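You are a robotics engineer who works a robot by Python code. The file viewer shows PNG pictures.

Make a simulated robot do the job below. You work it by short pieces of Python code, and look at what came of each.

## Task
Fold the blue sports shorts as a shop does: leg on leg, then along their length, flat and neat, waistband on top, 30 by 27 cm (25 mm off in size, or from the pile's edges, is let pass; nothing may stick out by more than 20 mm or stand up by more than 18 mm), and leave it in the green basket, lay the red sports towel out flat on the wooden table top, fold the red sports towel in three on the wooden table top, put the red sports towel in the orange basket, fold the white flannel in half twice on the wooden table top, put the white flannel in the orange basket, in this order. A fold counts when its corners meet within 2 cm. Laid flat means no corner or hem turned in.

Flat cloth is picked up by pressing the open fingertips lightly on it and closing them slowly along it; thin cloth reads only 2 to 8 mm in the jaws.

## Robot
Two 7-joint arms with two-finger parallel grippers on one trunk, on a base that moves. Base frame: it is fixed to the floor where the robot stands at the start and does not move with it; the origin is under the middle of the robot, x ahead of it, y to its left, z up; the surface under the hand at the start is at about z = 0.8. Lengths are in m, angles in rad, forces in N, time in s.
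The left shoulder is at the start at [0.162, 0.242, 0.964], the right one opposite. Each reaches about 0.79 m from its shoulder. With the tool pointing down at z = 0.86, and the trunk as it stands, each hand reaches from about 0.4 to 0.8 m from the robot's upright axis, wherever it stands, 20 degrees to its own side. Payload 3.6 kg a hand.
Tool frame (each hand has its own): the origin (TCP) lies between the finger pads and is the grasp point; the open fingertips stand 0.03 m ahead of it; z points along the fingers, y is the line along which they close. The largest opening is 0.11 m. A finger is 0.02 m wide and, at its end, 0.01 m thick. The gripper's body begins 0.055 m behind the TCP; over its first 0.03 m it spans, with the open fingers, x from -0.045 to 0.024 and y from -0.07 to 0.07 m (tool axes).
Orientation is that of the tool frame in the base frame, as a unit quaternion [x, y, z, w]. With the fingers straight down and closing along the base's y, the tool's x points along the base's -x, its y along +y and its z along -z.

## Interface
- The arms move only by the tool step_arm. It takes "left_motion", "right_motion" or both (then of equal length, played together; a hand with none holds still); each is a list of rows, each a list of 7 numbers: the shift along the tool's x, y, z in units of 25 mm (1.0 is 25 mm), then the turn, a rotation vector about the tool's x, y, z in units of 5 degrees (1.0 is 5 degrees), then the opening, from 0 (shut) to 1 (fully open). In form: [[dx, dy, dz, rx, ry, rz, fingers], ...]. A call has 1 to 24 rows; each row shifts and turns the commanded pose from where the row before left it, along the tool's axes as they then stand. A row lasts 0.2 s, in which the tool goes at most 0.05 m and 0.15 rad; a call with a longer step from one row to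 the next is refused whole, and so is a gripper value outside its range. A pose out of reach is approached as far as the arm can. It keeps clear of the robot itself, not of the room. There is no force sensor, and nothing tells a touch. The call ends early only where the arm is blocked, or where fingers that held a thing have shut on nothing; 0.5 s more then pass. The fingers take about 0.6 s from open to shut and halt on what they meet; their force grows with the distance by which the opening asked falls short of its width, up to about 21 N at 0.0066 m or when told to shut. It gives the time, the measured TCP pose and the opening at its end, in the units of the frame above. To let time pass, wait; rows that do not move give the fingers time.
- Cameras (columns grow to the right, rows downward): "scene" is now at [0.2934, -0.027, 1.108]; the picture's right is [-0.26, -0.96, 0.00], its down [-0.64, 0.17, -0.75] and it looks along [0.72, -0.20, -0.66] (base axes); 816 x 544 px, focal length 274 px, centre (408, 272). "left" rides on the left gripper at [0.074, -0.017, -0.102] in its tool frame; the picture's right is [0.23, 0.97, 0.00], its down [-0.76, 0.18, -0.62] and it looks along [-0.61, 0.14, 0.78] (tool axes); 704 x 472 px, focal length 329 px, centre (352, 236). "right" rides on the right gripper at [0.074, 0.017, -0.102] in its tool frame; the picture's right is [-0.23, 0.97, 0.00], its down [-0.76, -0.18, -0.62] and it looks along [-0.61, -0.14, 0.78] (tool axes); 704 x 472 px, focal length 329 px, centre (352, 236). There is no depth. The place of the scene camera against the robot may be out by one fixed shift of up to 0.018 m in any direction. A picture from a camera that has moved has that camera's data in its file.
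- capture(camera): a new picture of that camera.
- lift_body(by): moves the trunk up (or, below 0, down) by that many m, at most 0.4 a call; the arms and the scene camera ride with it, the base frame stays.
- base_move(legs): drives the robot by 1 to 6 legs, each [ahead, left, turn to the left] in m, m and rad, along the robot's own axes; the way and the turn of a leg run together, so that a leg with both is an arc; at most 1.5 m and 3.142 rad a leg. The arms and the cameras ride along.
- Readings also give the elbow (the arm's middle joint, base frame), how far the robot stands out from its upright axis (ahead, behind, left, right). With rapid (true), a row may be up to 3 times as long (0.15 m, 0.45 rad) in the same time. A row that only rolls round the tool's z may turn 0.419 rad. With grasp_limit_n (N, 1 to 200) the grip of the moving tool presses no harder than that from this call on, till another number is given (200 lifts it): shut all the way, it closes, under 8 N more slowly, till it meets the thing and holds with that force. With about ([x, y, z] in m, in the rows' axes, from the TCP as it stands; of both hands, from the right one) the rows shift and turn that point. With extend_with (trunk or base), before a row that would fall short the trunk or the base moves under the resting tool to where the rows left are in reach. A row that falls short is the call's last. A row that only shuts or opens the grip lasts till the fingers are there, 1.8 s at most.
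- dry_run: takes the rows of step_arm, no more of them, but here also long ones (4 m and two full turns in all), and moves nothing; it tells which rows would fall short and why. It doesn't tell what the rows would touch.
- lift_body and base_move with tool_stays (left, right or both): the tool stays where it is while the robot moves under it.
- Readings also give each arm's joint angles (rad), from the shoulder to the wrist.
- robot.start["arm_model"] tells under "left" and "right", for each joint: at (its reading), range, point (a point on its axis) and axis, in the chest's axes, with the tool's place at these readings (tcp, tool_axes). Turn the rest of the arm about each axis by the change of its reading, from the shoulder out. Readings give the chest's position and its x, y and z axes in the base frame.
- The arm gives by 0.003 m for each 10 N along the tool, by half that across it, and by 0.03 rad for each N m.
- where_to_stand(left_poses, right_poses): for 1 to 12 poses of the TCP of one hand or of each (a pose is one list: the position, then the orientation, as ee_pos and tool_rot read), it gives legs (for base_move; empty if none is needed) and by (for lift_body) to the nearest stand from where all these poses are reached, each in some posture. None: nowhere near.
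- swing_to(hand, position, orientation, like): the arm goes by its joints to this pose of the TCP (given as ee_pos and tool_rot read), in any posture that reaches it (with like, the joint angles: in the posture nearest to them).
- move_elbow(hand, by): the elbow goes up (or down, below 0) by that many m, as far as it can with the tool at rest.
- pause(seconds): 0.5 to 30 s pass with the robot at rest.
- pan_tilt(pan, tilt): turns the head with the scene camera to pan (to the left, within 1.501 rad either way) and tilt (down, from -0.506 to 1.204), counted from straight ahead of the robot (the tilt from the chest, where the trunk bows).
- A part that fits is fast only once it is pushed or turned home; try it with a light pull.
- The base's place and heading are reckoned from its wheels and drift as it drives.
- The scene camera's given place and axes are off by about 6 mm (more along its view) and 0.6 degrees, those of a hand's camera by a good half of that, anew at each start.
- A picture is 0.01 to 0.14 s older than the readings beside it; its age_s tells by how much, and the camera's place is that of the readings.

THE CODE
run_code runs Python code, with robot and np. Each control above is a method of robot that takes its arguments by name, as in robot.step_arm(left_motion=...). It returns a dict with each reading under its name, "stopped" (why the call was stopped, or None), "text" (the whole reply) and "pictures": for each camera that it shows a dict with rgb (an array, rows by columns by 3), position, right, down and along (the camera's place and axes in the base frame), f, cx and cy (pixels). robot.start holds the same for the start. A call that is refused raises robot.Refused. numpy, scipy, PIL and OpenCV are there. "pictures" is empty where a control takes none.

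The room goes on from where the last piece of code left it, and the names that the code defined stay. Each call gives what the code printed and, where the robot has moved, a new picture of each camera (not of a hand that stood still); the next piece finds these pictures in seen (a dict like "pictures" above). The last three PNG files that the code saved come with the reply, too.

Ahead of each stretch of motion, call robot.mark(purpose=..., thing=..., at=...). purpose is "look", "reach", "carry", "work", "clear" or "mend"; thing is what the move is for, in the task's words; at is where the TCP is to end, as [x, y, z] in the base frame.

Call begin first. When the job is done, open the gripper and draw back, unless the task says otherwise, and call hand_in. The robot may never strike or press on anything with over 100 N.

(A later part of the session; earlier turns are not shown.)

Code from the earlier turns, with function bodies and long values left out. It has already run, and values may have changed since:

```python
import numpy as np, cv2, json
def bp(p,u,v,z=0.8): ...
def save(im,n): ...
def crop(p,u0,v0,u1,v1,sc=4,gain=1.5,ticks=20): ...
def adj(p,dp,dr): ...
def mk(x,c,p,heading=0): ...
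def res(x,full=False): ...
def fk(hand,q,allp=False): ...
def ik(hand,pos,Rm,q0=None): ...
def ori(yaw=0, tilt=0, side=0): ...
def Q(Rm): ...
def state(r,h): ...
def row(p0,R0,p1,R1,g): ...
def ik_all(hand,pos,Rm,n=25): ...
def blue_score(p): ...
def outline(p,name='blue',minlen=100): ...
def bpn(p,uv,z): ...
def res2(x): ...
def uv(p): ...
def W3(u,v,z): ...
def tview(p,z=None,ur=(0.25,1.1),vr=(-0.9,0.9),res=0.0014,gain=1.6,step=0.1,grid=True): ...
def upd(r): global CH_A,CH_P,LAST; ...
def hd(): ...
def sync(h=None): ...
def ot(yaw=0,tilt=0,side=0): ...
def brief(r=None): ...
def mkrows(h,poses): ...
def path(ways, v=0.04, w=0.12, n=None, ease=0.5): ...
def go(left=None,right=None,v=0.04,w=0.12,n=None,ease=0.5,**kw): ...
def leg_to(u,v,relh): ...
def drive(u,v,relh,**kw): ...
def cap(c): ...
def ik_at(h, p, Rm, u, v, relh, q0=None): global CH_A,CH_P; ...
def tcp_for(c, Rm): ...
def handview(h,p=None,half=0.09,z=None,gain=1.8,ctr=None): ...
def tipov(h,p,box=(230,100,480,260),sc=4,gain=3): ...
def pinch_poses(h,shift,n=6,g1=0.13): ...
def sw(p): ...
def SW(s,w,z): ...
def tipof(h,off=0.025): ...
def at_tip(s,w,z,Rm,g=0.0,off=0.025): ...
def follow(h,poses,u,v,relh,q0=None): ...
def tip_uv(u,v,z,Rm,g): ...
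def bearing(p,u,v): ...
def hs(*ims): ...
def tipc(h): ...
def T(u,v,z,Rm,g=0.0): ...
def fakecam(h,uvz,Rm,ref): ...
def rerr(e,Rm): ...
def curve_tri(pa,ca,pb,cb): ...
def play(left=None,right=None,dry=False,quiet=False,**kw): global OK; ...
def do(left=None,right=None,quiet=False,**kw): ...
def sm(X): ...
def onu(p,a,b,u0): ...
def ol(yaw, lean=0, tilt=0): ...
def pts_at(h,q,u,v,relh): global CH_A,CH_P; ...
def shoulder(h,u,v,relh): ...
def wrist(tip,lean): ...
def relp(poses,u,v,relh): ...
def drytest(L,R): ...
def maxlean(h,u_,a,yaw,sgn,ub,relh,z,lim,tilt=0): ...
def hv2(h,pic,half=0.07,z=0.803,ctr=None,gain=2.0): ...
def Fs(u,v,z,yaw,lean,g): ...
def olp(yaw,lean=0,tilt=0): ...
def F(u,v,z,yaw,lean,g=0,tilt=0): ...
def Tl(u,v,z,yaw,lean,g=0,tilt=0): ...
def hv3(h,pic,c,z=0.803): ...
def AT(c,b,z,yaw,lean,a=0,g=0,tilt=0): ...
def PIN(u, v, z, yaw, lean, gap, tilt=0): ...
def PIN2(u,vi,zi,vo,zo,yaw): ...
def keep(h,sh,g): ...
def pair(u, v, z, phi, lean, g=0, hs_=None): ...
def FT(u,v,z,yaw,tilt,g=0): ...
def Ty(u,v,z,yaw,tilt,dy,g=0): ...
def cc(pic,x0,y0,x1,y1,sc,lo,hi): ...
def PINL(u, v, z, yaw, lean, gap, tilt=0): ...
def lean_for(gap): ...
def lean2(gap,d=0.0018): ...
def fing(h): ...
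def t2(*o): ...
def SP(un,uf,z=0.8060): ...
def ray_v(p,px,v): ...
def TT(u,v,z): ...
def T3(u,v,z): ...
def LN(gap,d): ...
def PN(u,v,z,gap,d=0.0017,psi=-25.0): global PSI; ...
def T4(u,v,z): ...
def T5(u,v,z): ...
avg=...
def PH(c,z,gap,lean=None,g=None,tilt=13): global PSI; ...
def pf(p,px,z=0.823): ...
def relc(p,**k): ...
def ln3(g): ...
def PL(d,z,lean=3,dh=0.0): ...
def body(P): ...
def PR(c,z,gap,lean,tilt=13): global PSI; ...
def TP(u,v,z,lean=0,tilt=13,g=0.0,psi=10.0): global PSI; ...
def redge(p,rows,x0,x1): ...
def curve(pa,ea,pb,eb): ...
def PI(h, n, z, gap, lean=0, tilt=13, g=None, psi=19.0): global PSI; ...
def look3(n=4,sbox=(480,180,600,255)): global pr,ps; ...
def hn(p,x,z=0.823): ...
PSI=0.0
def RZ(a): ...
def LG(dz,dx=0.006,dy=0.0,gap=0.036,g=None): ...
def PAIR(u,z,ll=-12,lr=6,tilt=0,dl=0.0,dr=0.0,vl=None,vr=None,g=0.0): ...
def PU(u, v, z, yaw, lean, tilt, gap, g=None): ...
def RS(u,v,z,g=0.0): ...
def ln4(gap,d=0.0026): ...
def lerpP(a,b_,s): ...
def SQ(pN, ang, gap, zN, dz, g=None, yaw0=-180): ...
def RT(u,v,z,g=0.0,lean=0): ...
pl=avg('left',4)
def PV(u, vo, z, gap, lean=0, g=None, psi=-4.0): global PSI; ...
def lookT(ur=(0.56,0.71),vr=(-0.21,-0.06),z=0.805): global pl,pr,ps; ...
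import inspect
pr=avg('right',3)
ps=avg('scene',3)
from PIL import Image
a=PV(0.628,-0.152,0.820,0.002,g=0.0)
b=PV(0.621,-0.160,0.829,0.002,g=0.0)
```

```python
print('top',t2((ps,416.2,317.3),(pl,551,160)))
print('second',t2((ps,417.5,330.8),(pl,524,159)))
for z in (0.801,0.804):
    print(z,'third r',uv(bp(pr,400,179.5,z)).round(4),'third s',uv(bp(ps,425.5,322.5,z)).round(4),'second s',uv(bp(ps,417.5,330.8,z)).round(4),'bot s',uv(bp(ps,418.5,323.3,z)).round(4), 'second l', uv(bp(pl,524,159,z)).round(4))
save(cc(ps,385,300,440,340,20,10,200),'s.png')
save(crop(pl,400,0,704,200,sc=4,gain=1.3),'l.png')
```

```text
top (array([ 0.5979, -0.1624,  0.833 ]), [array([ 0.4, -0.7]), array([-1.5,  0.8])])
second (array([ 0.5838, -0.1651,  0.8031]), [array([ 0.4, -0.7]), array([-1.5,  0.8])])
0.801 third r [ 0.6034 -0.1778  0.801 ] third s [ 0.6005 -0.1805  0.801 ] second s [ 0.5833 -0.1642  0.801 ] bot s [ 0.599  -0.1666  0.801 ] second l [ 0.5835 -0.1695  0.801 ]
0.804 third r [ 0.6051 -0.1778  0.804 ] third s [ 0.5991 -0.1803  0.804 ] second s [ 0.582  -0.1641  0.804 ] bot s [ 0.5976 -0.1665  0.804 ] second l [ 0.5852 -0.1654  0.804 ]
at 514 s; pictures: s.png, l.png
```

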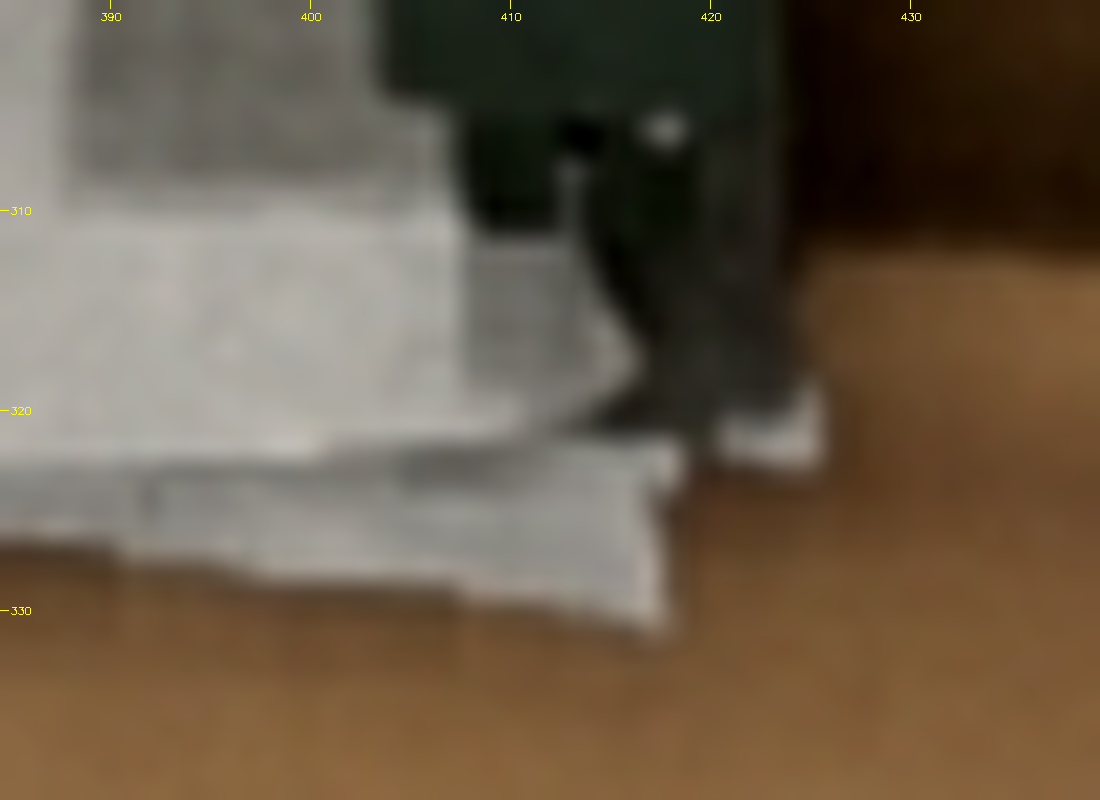

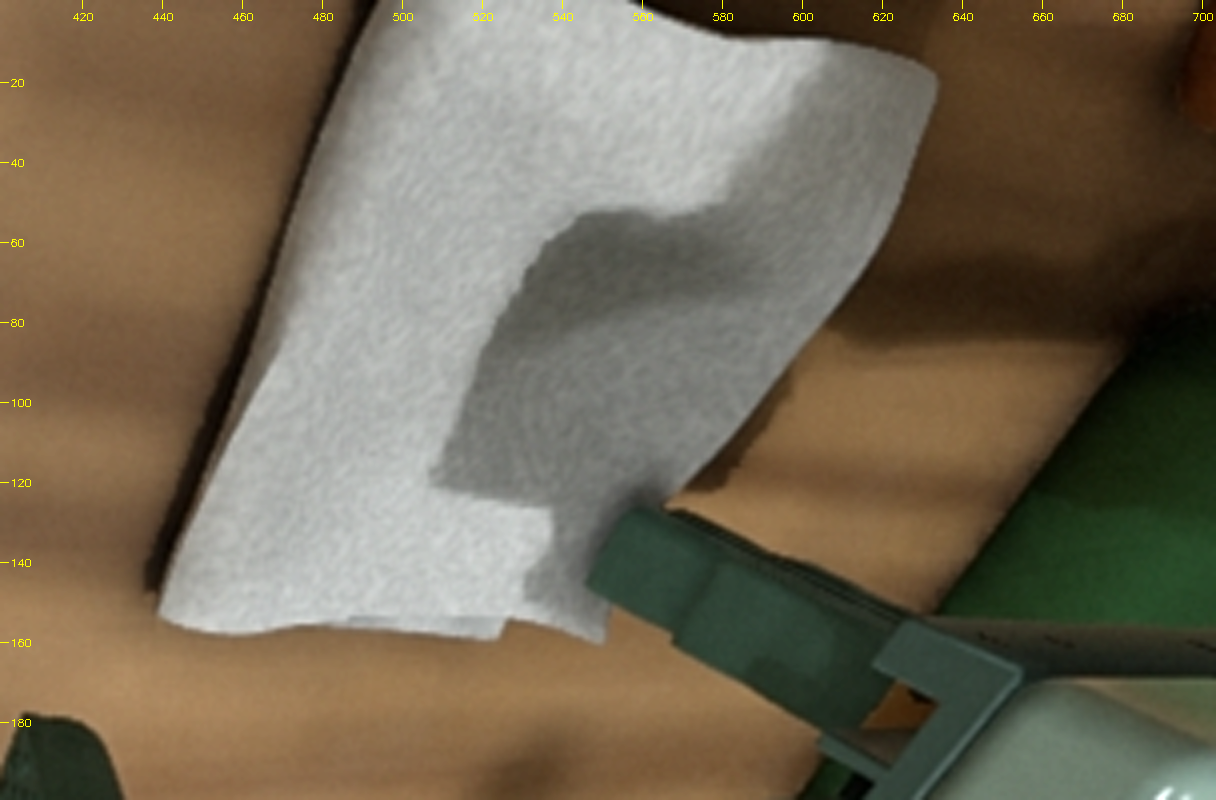

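```python
def PI(u,vi,z,gap,lean=0,g=None,psi=-4.0,tilt=0):
    # point = bottom edge of the left (inner) finger's inner face
    global PSI
    PSI=psi; p=PIN(u,vi,z,-180,lean,gap,tilt); PSI=0.0
    return p if g is None else (p[0],p[1],g)
print(PI(0.622,-0.160,0.806,0.024,9), PV(0.622,-0.160,0.806,0.002))
a=PI(0.6215,-0.1595,0.816,0.002,g=0.0)
b=PI(0.622,-0.1605,0.8062,0.002,g=0.0)
rows=[PI(0.622,-0.1605,0.8062,gp,ln) for gp,ln in ((0.008,0),(0.014,1),(0.020,4),(0.025,7))]
robot.mark(purpose='mend',thing='white flannel',at=[float(x) for x in rows[-1][0]])
do(right=[a,b],v=0.006)
play(right=rows+[rows[-1]])
lookT()
```

```text
(array([ 0.52590966, -0.37419596,  0.83375344]), array([[ 9.16625680e-01, -3.94825079e-01,  6.25341492e-02],
       [-3.99746623e-01, -9.05340497e-01,  1.43391848e-01],
       [-4.43678352e-18, -1.56434465e-01, -9.87688341e-01]]), 0.2181818181818182) (array([ 0.53292334, -0.35811349,  0.836     ]), array([[ 0.91662568, -0.39974662,  0.        ],
       [-0.39974662, -0.91662568,  0.        ],
       [ 0.        ,  0.        , -1.        ]]), 0.01818181818181818)
left uv [0.6344 0.0956 0.9429] err mm [-0.6 -0.6  0.1] rot err [ 0.2 -0.1 -0.1] gap 0.0444 q [1.27, 1.18, -1.19, 2.04, -1.96, 1.58, 0.25] elbow [0.42 0.36 1.11]
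right uv [ 0.6218 -0.1604  0.8407] err mm [-0.1  1.1  4.5] rot err [ 0.1 -0.2  0. ] gap 0.0018 q [1.52, 0.22, -1.78, 1.71, -2.3, 1.62, 1.13] elbow [ 0.59 -0.44  1.1 ]
t 515.8 base uv [ 0.2041 -0.1597] rel heading -0.03 chest z 1.1719 stopped None
left uv [0.635  0.096  0.9428] err mm [ 0.  -0.3 -0. ] rot err [ 0.2 -0.1 -0. ] gap 0.0444 q [1.27, 1.18, -1.19, 2.04, -1.96, 1.58, 0.25] elbow [0.42 0.36 1.11]
right uv [ 0.6217 -0.1765  0.8353] err mm [ 0.8 -0.   0.8] rot err [-0.1 -0.2  0.1] gap 0.0248 q [1.46, 0.34, -1.73, 1.81, -2.33, 1.51, 1.14] elbow [ 0.57 -0.48  1.08]
t 517.1 base uv [ 0.2041 -0.1597] rel heading -0.03 chest z 1.1718 stopped None
at 517 s; pictures: scene, right, h.png, t.png, s.png
```

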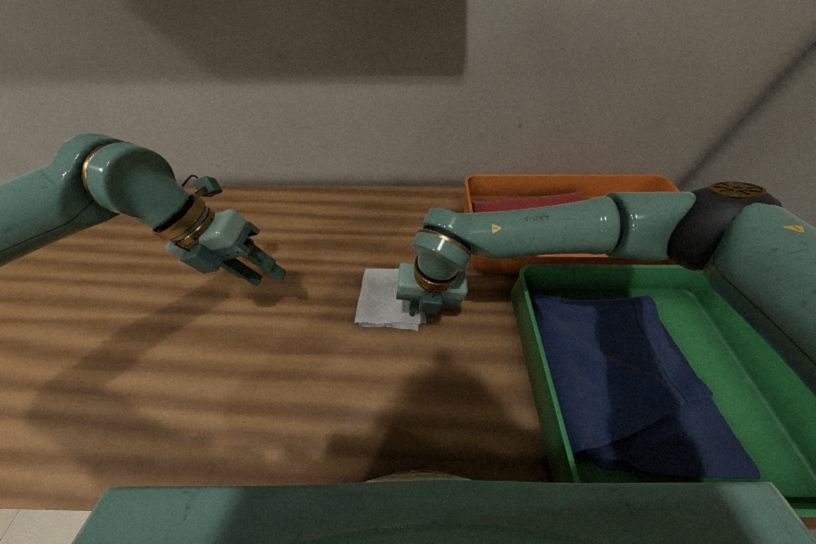

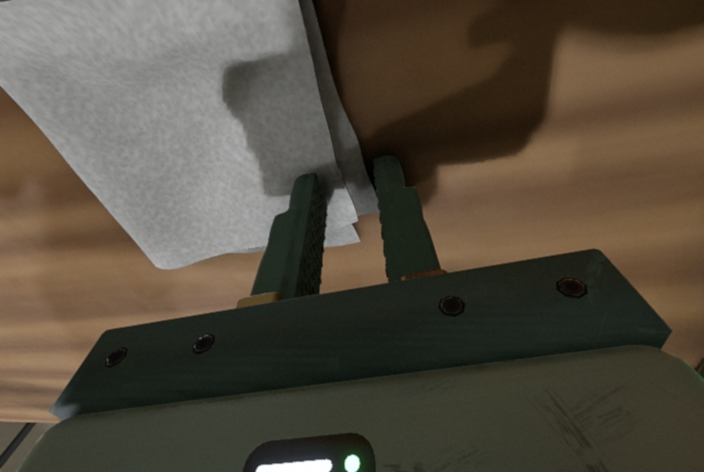

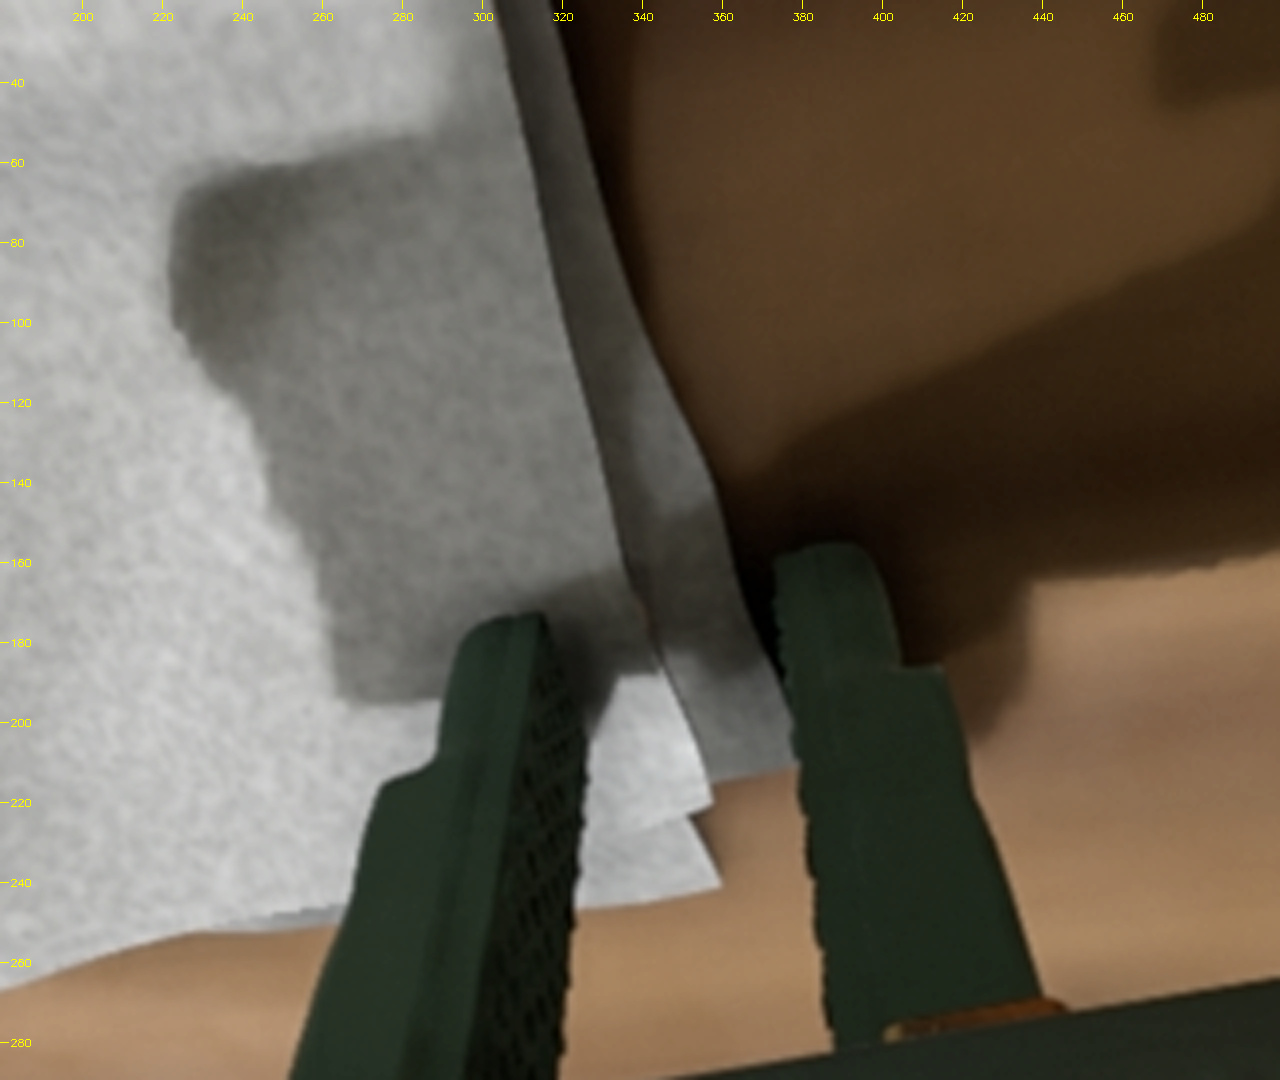

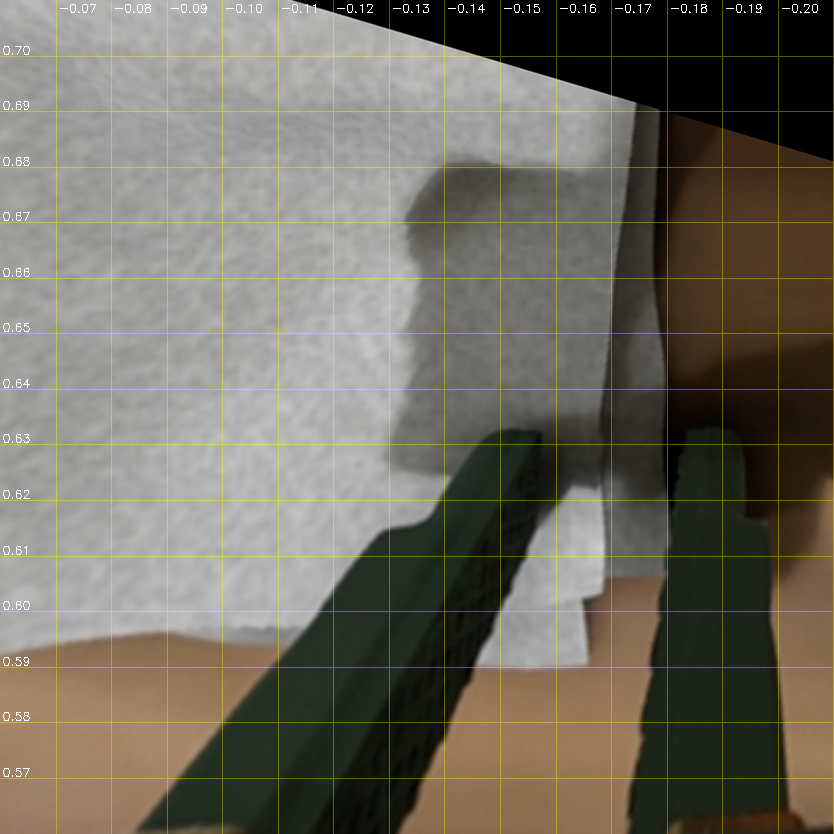

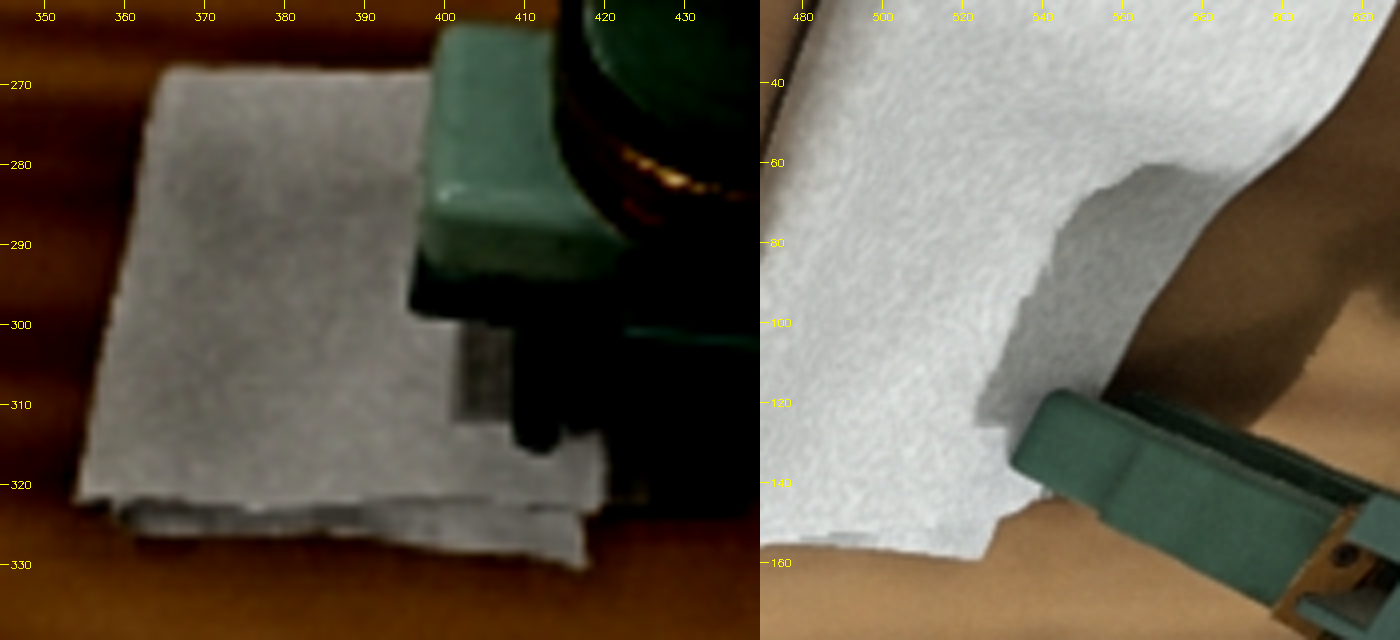

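```python
rows=[PI(0.622,-0.1605,0.8095,0.025,8),PI(0.622,-0.1675,0.8095,0.019,10),PI(0.622,-0.1675,0.8056,0.019,11),
      PI(0.622,-0.1675,0.8052,0.019,11),
      PI(0.622,-0.1675,0.8050,0.0158,12),PI(0.622,-0.1675,0.8048,0.0126,13),PI(0.622,-0.1675,0.8048,0.0126,13)]
robot.mark(purpose='mend',thing='white flannel',at=[float(x) for x in rows[-1][0]])
play(right=rows,dry=True)
if OK: play(right=rows)
lookT()
```

```text
left uv [0.635  0.0957 0.9428] err mm [-0.  -0.5 -0. ] rot err [ 0.3  0.  -0.2] gap 0.0444 q [1.27, 1.18, -1.19, 2.04, -1.96, 1.58, 0.25] elbow [0.42 0.36 1.11]
right uv [ 0.6215 -0.1805  0.833 ] err mm [ 0.4 -0.2  0.4] rot err [ 0.1 -0.1  0.1] gap 0.0122 q [1.41, 0.42, -1.69, 1.85, -2.33, 1.41, 1.14] elbow [ 0.56 -0.5   1.07]
t 518.8 base uv [ 0.2041 -0.1597] rel heading -0.03 chest z 1.1718 stopped None
at 519 s; pictures: scene, right, h.png, t.png, s.png
```

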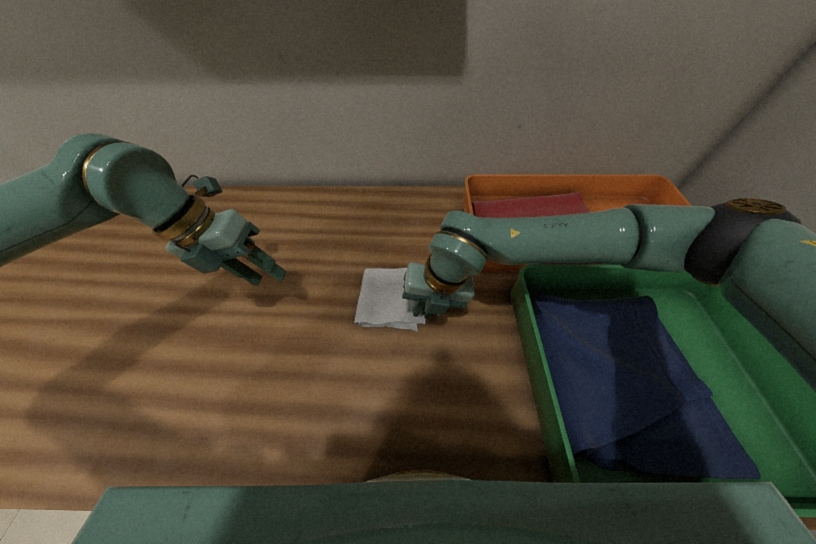

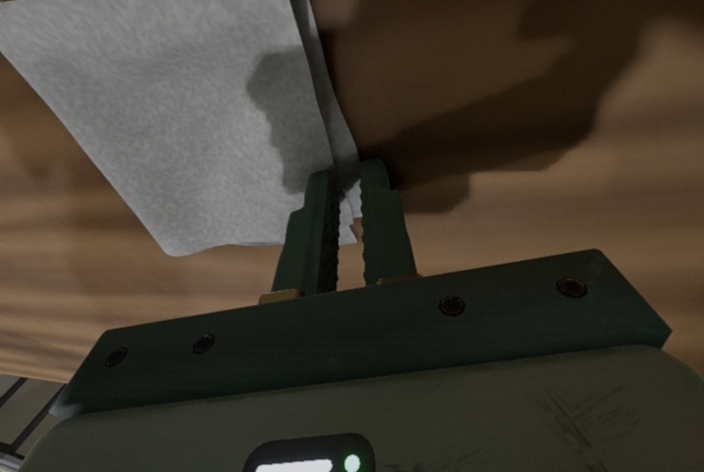

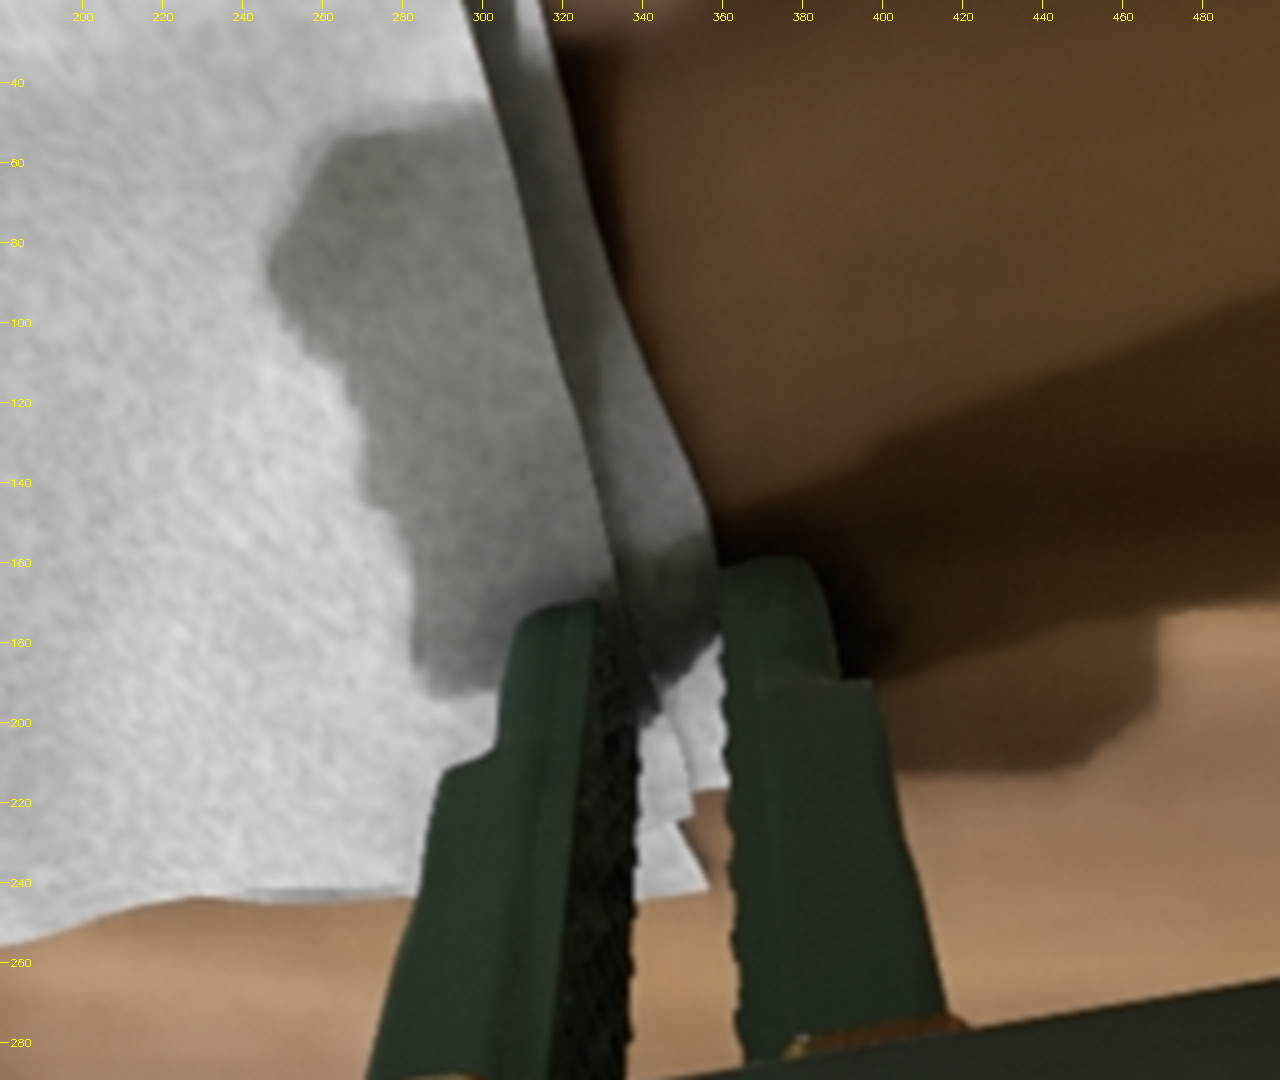

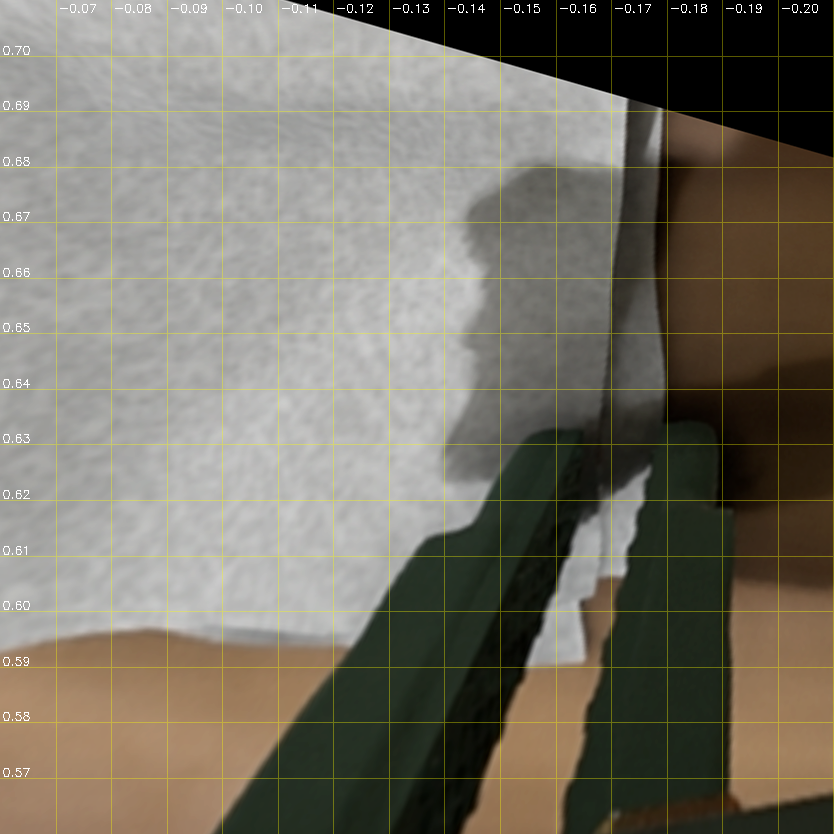

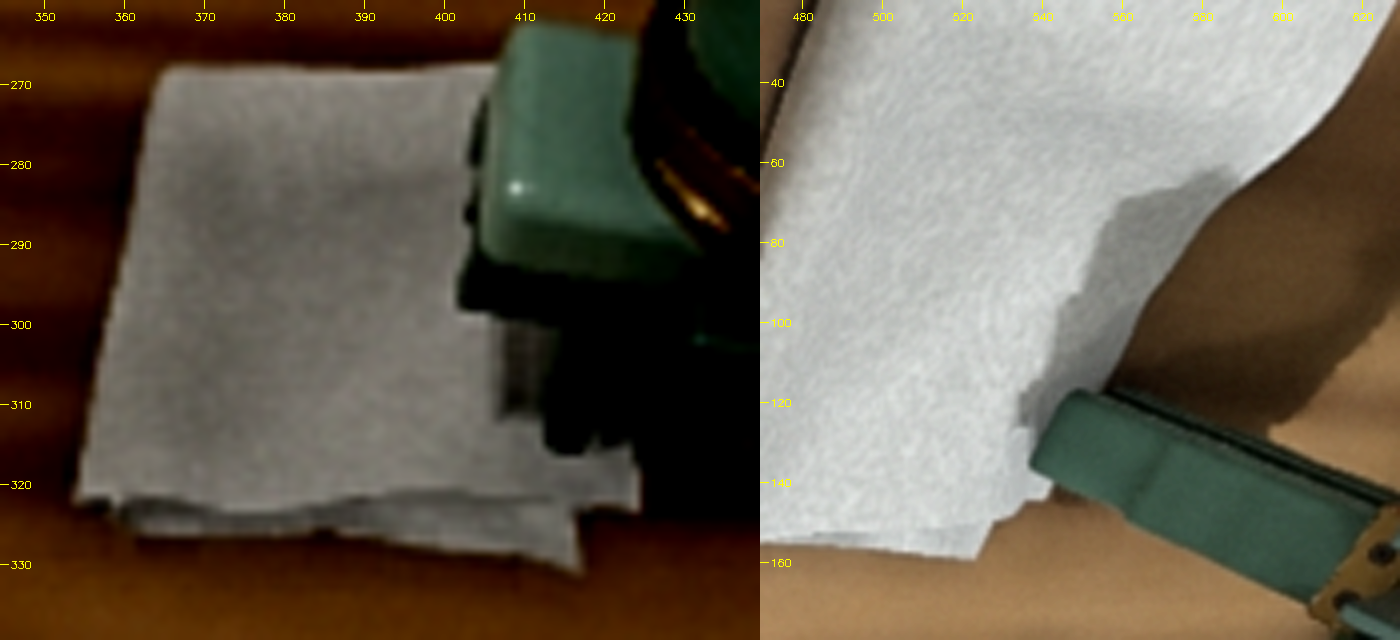

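```python
rows=[PI(0.622,-0.1675,0.8042,0.0092,12),PI(0.622,-0.1675,0.8042,0.0092,12),PI(0.622,-0.1675,0.8038,0.0058,11),PI(0.622,-0.1675,0.8038,0.0058,11)]
play(right=rows)
lookT()
```

```text
left uv [0.635  0.0957 0.9428] err mm [-0.  -0.5 -0. ] rot err [ 0.3  0.  -0.2] gap 0.0444 q [1.27, 1.18, -1.19, 2.04, -1.96, 1.58, 0.25] elbow [0.42 0.36 1.11]
right uv [ 0.6221 -0.1761  0.8331] err mm [ 0.7 -0.   0.4] rot err [-0.1 -0.1  0. ] gap 0.006 q [1.43, 0.38, -1.7, 1.83, -2.33, 1.45, 1.14] elbow [ 0.57 -0.49  1.08]
t 520.0 base uv [ 0.2041 -0.1597] rel heading -0.03 chest z 1.1718 stopped None
at 520 s; pictures: scene, right, h.png, t.png, s.png
```

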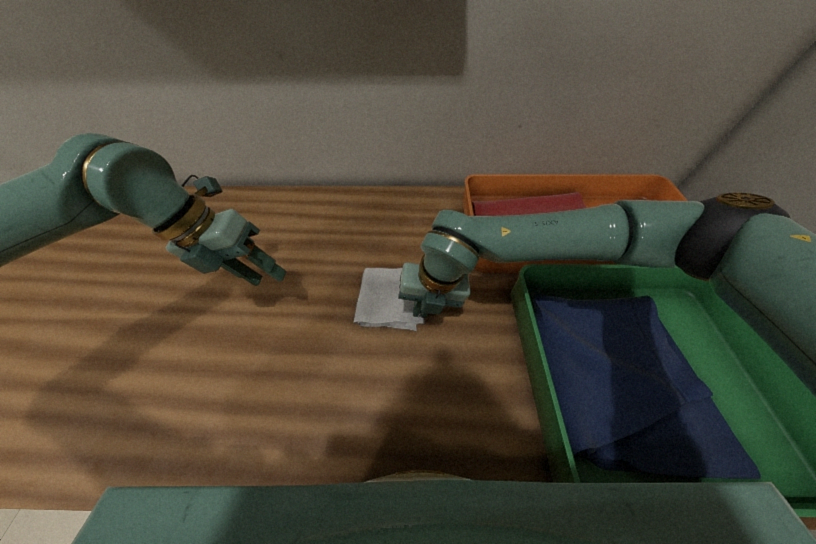

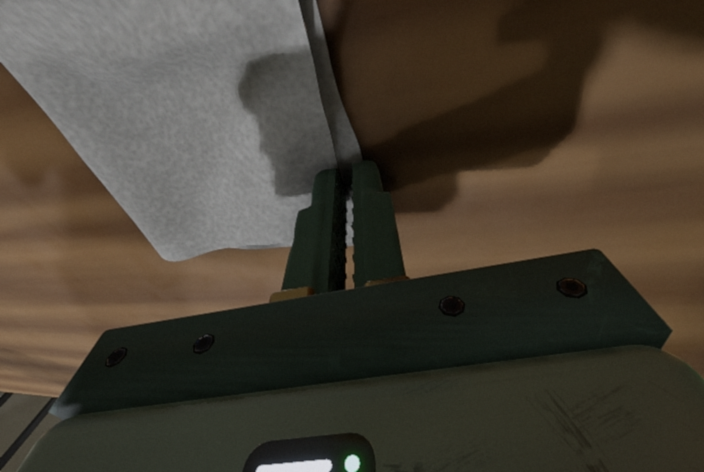

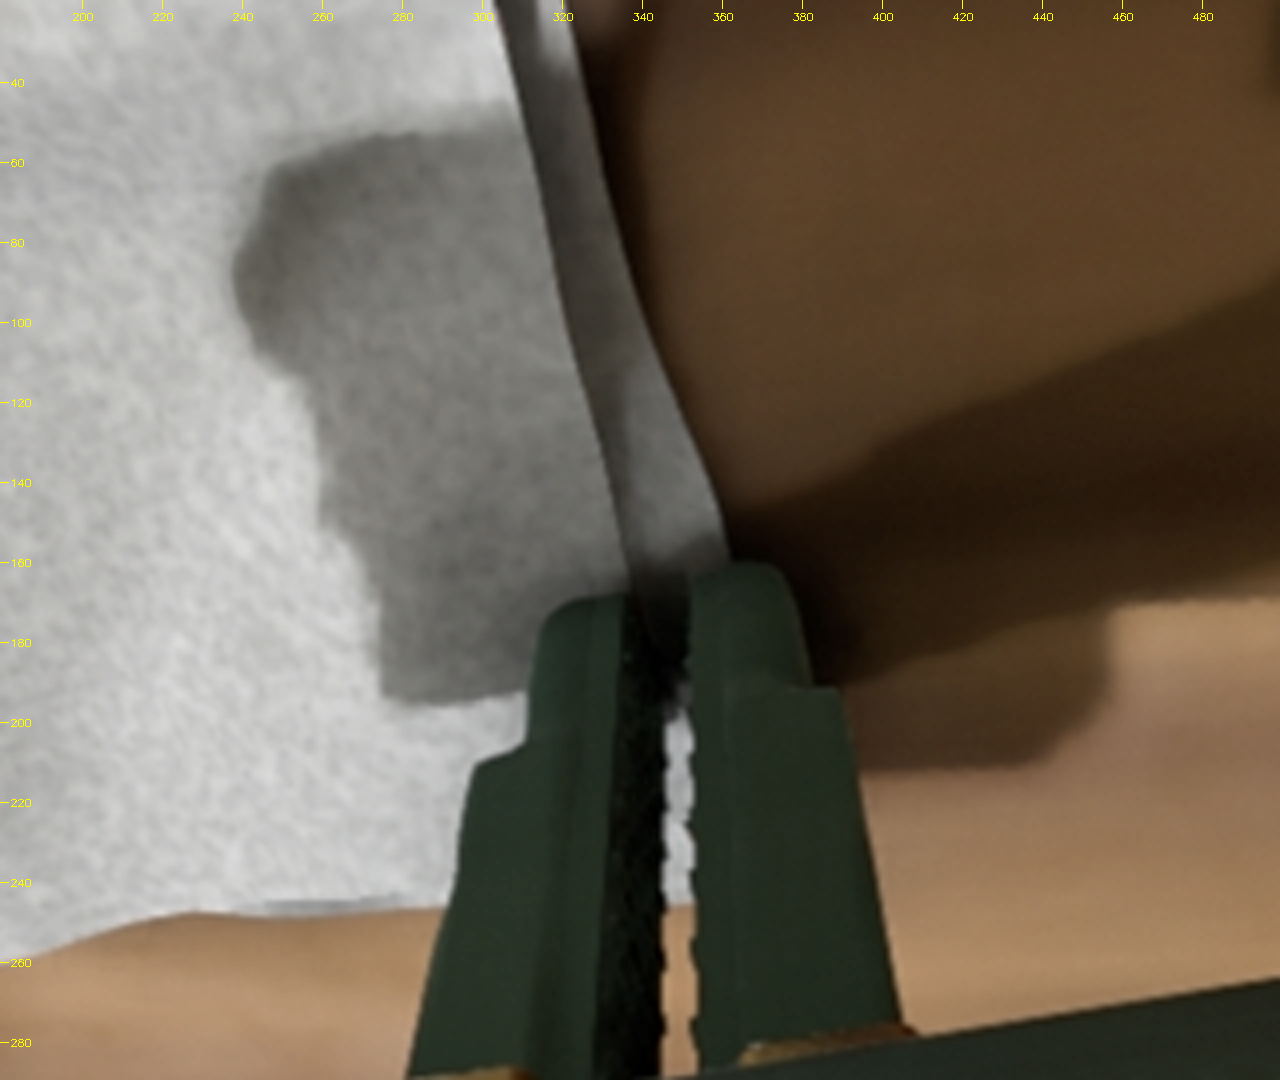

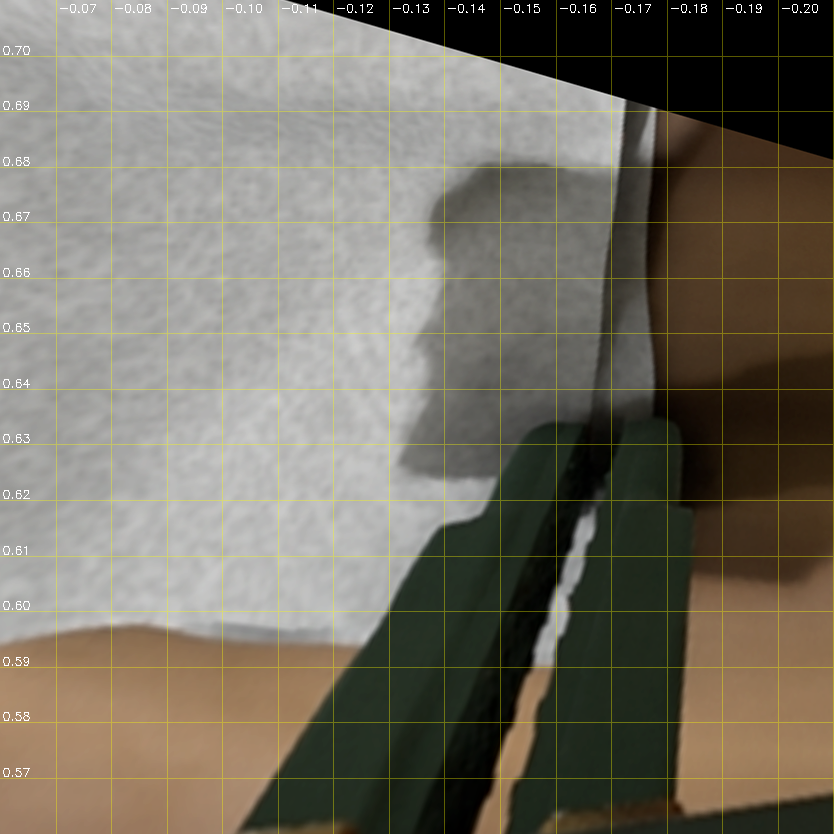

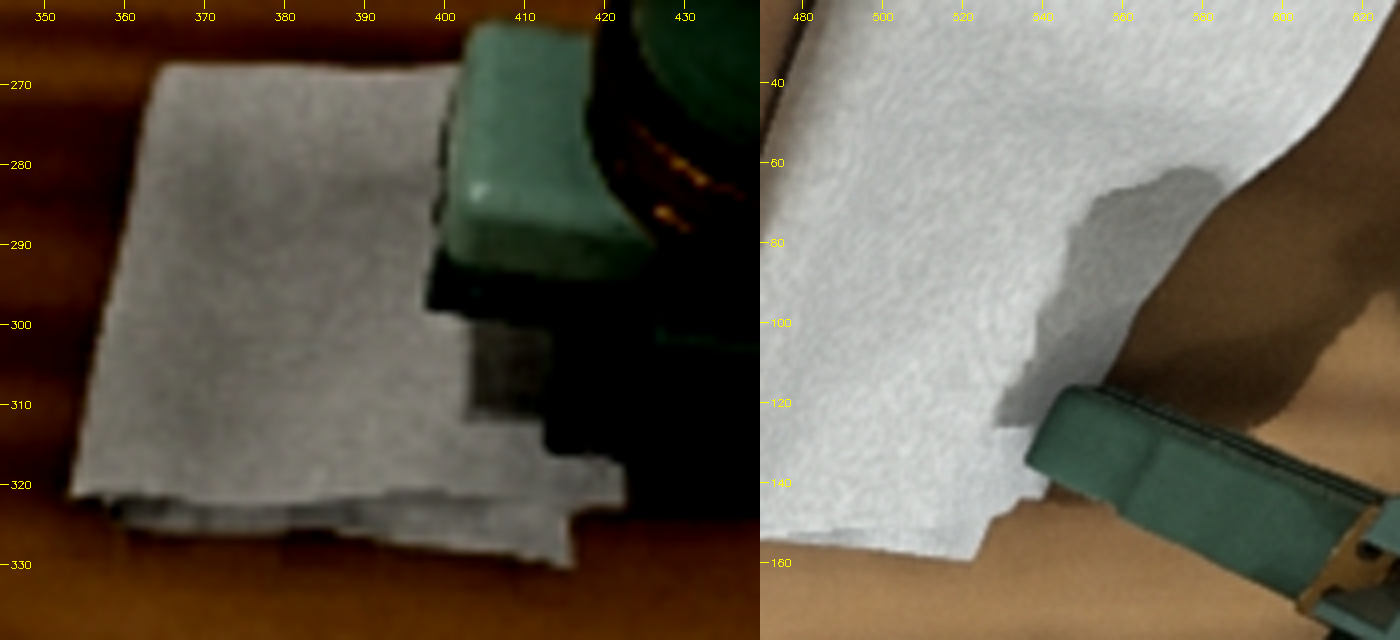

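```python
rows=[PI(0.622,-0.1675,0.811,0.0058,11),PI(0.626,-0.166,0.820,0.016,14),PI(0.640,-0.162,0.828,0.028,19),PI(0.652,-0.160,0.830,0.032,22),PI(0.656,-0.160,0.830,0.032,22)]
robot.mark(purpose='mend',thing='white flannel',at=[float(x) for x in rows[-1][0]])
play(right=rows,dry=True)
if OK: play(right=rows)
lookT(ur=(0.58,0.73))
```

```text
left uv [0.635  0.0957 0.9428] err mm [-0.  -0.5 -0. ] rot err [ 0.3 -0.1 -0. ] gap 0.0444 q [1.27, 1.18, -1.19, 2.04, -1.96, 1.58, 0.25] elbow [0.42 0.36 1.11]
right uv [ 0.6544 -0.1861  0.8523] err mm [ 0.2 -0.1  0.5] rot err [-0.1 -0.1  0.1] gap 0.0322 q [1.37, 0.5, -1.58, 1.81, -2.21, 1.29, 1.01] elbow [ 0.55 -0.53  1.07]
t 521.5 base uv [ 0.2041 -0.1597] rel heading -0.03 chest z 1.1718 stopped None
at 521 s; pictures: scene, right, h.png, t.png, s.png
```

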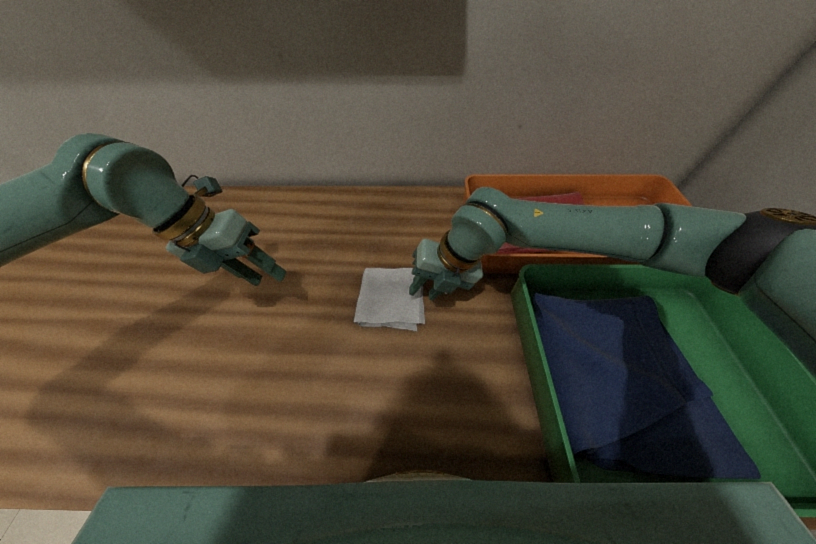

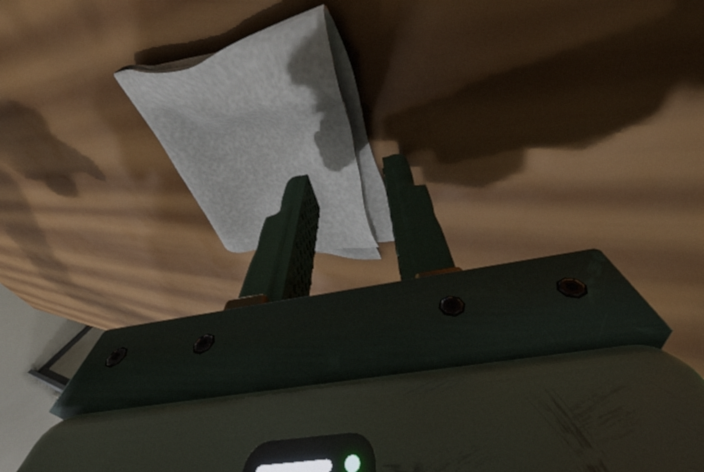

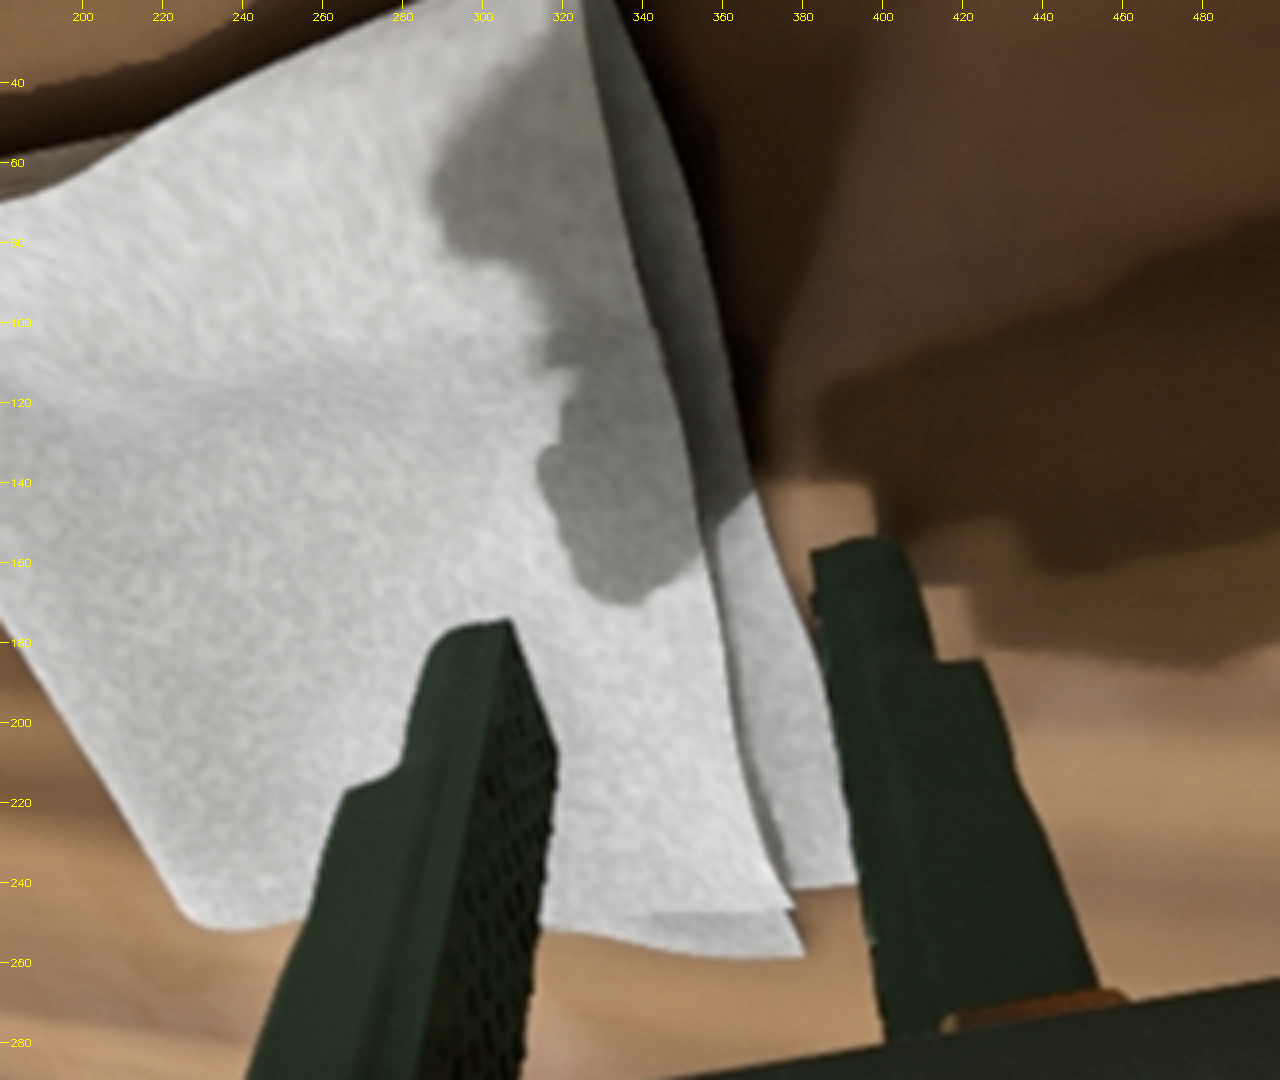

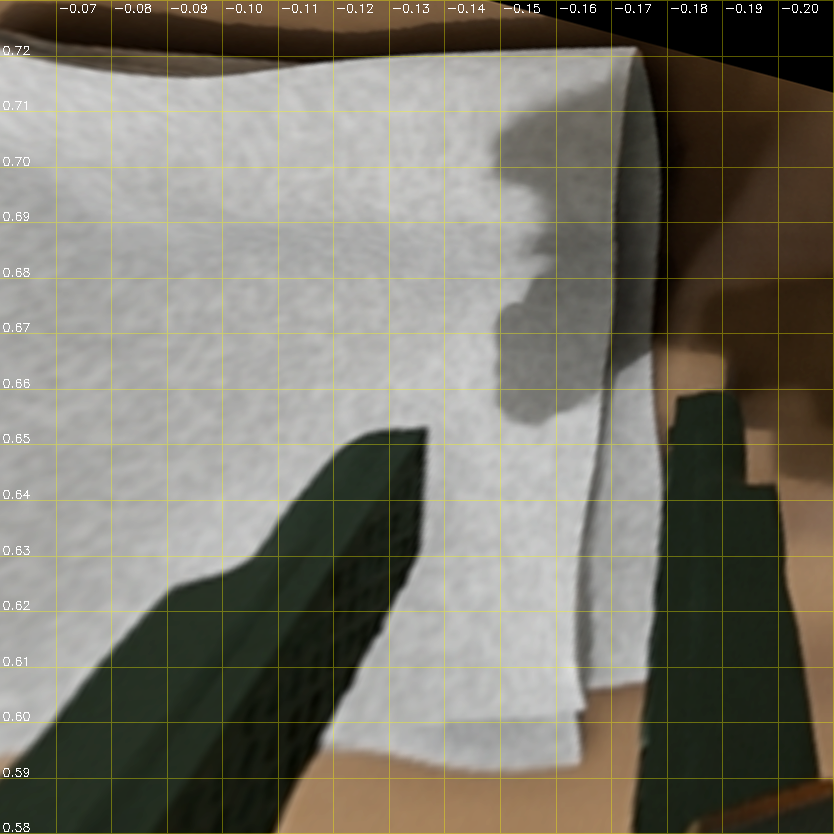

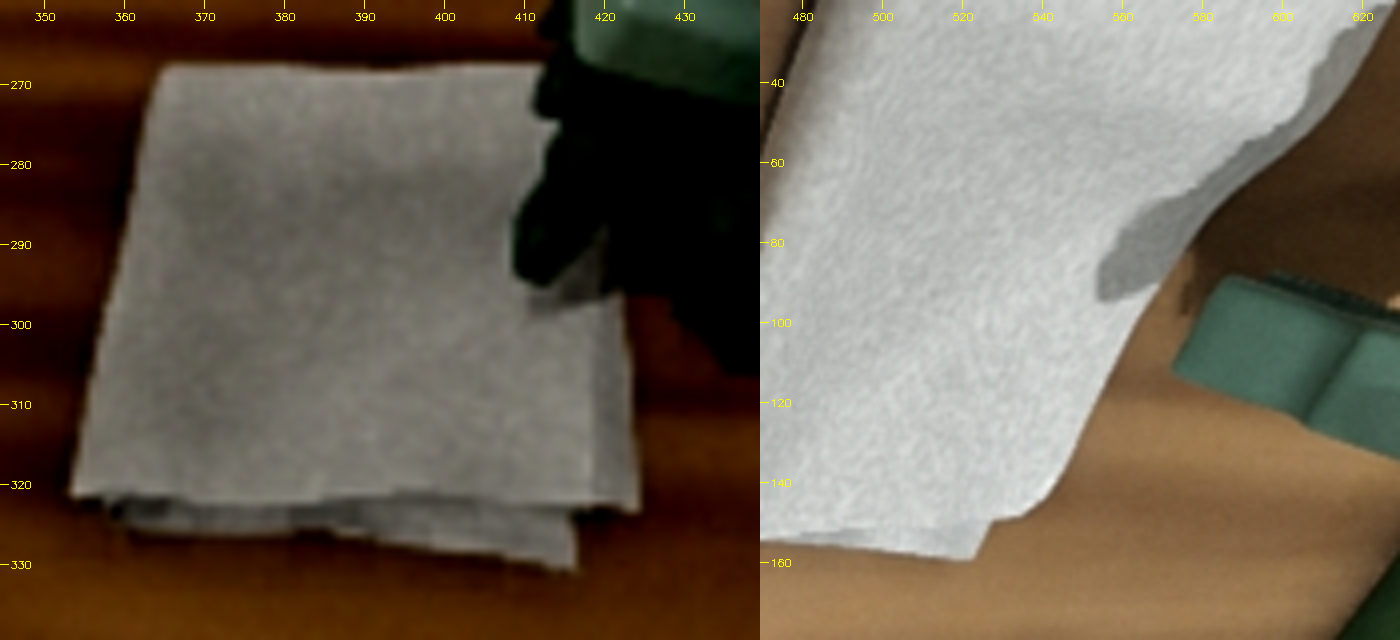

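```python
U=0.658;VI=-0.155
rows=[PI(U,-0.157,0.822,0.032,16),PI(U,VI,0.814,0.032,10),PI(U,VI,0.8075,0.032,7),PI(U,VI,0.8050,0.032,6.5),PI(U,VI,0.8050,0.032,6.5),
      PI(U,VI,0.8050,0.0285,7.2),PI(U,VI,0.8050,0.025,8),PI(U,VI,0.8050,0.0215,8.5),PI(U,VI,0.8050,0.018,8),PI(U,VI,0.8050,0.018,8)]
robot.mark(purpose='mend',thing='white flannel',at=[float(x) for x in rows[-1][0]])
play(right=rows,dry=True)
if OK: play(right=rows)
lookT(ur=(0.58,0.73))
```

```text
Traceback (most recent call last):
  File "code316", line 3, in <module>
    rows=[PI(U,-0.157,0.822,0.032,16),PI(U,VI,0.814,0.032,10),PI(U,VI,0.8075,0.032,7),PI(U,VI,0.8050,0.032,6.5),PI(U,VI,0.8050,0.032,6.5),
          ~~^^^^^^^^^^^^^^^^^^^^^^^^^
  File "code312", line 5, in PI
    PSI=psi; p=PIN(u,vi,z,-180,lean,gap,tilt); PSI=0.0
               ~~~^^^^^^^^^^^^^^^^^^^^^^^^^^^
  File "code134", line 5, in PIN
    Rm=olp(yaw,lean,tilt);y=Rm[:,1]*np.sign(uv(Rm[:,1])[1])
                                            ~~^^^^^^^^^
  File "code15", line 13, in uv
    def uv(p): p=np.asarray(p);return np.array([p[0]*U[0]+p[1]*U[1],p[0]*V[0]+p[1]*V[1]]+([p[2]] if len(p)>2 else []))
                                                     ~^^^
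TypeError: 'float' object is not subscriptable
at 521 s; pictures: none, as the robot has not moved
```

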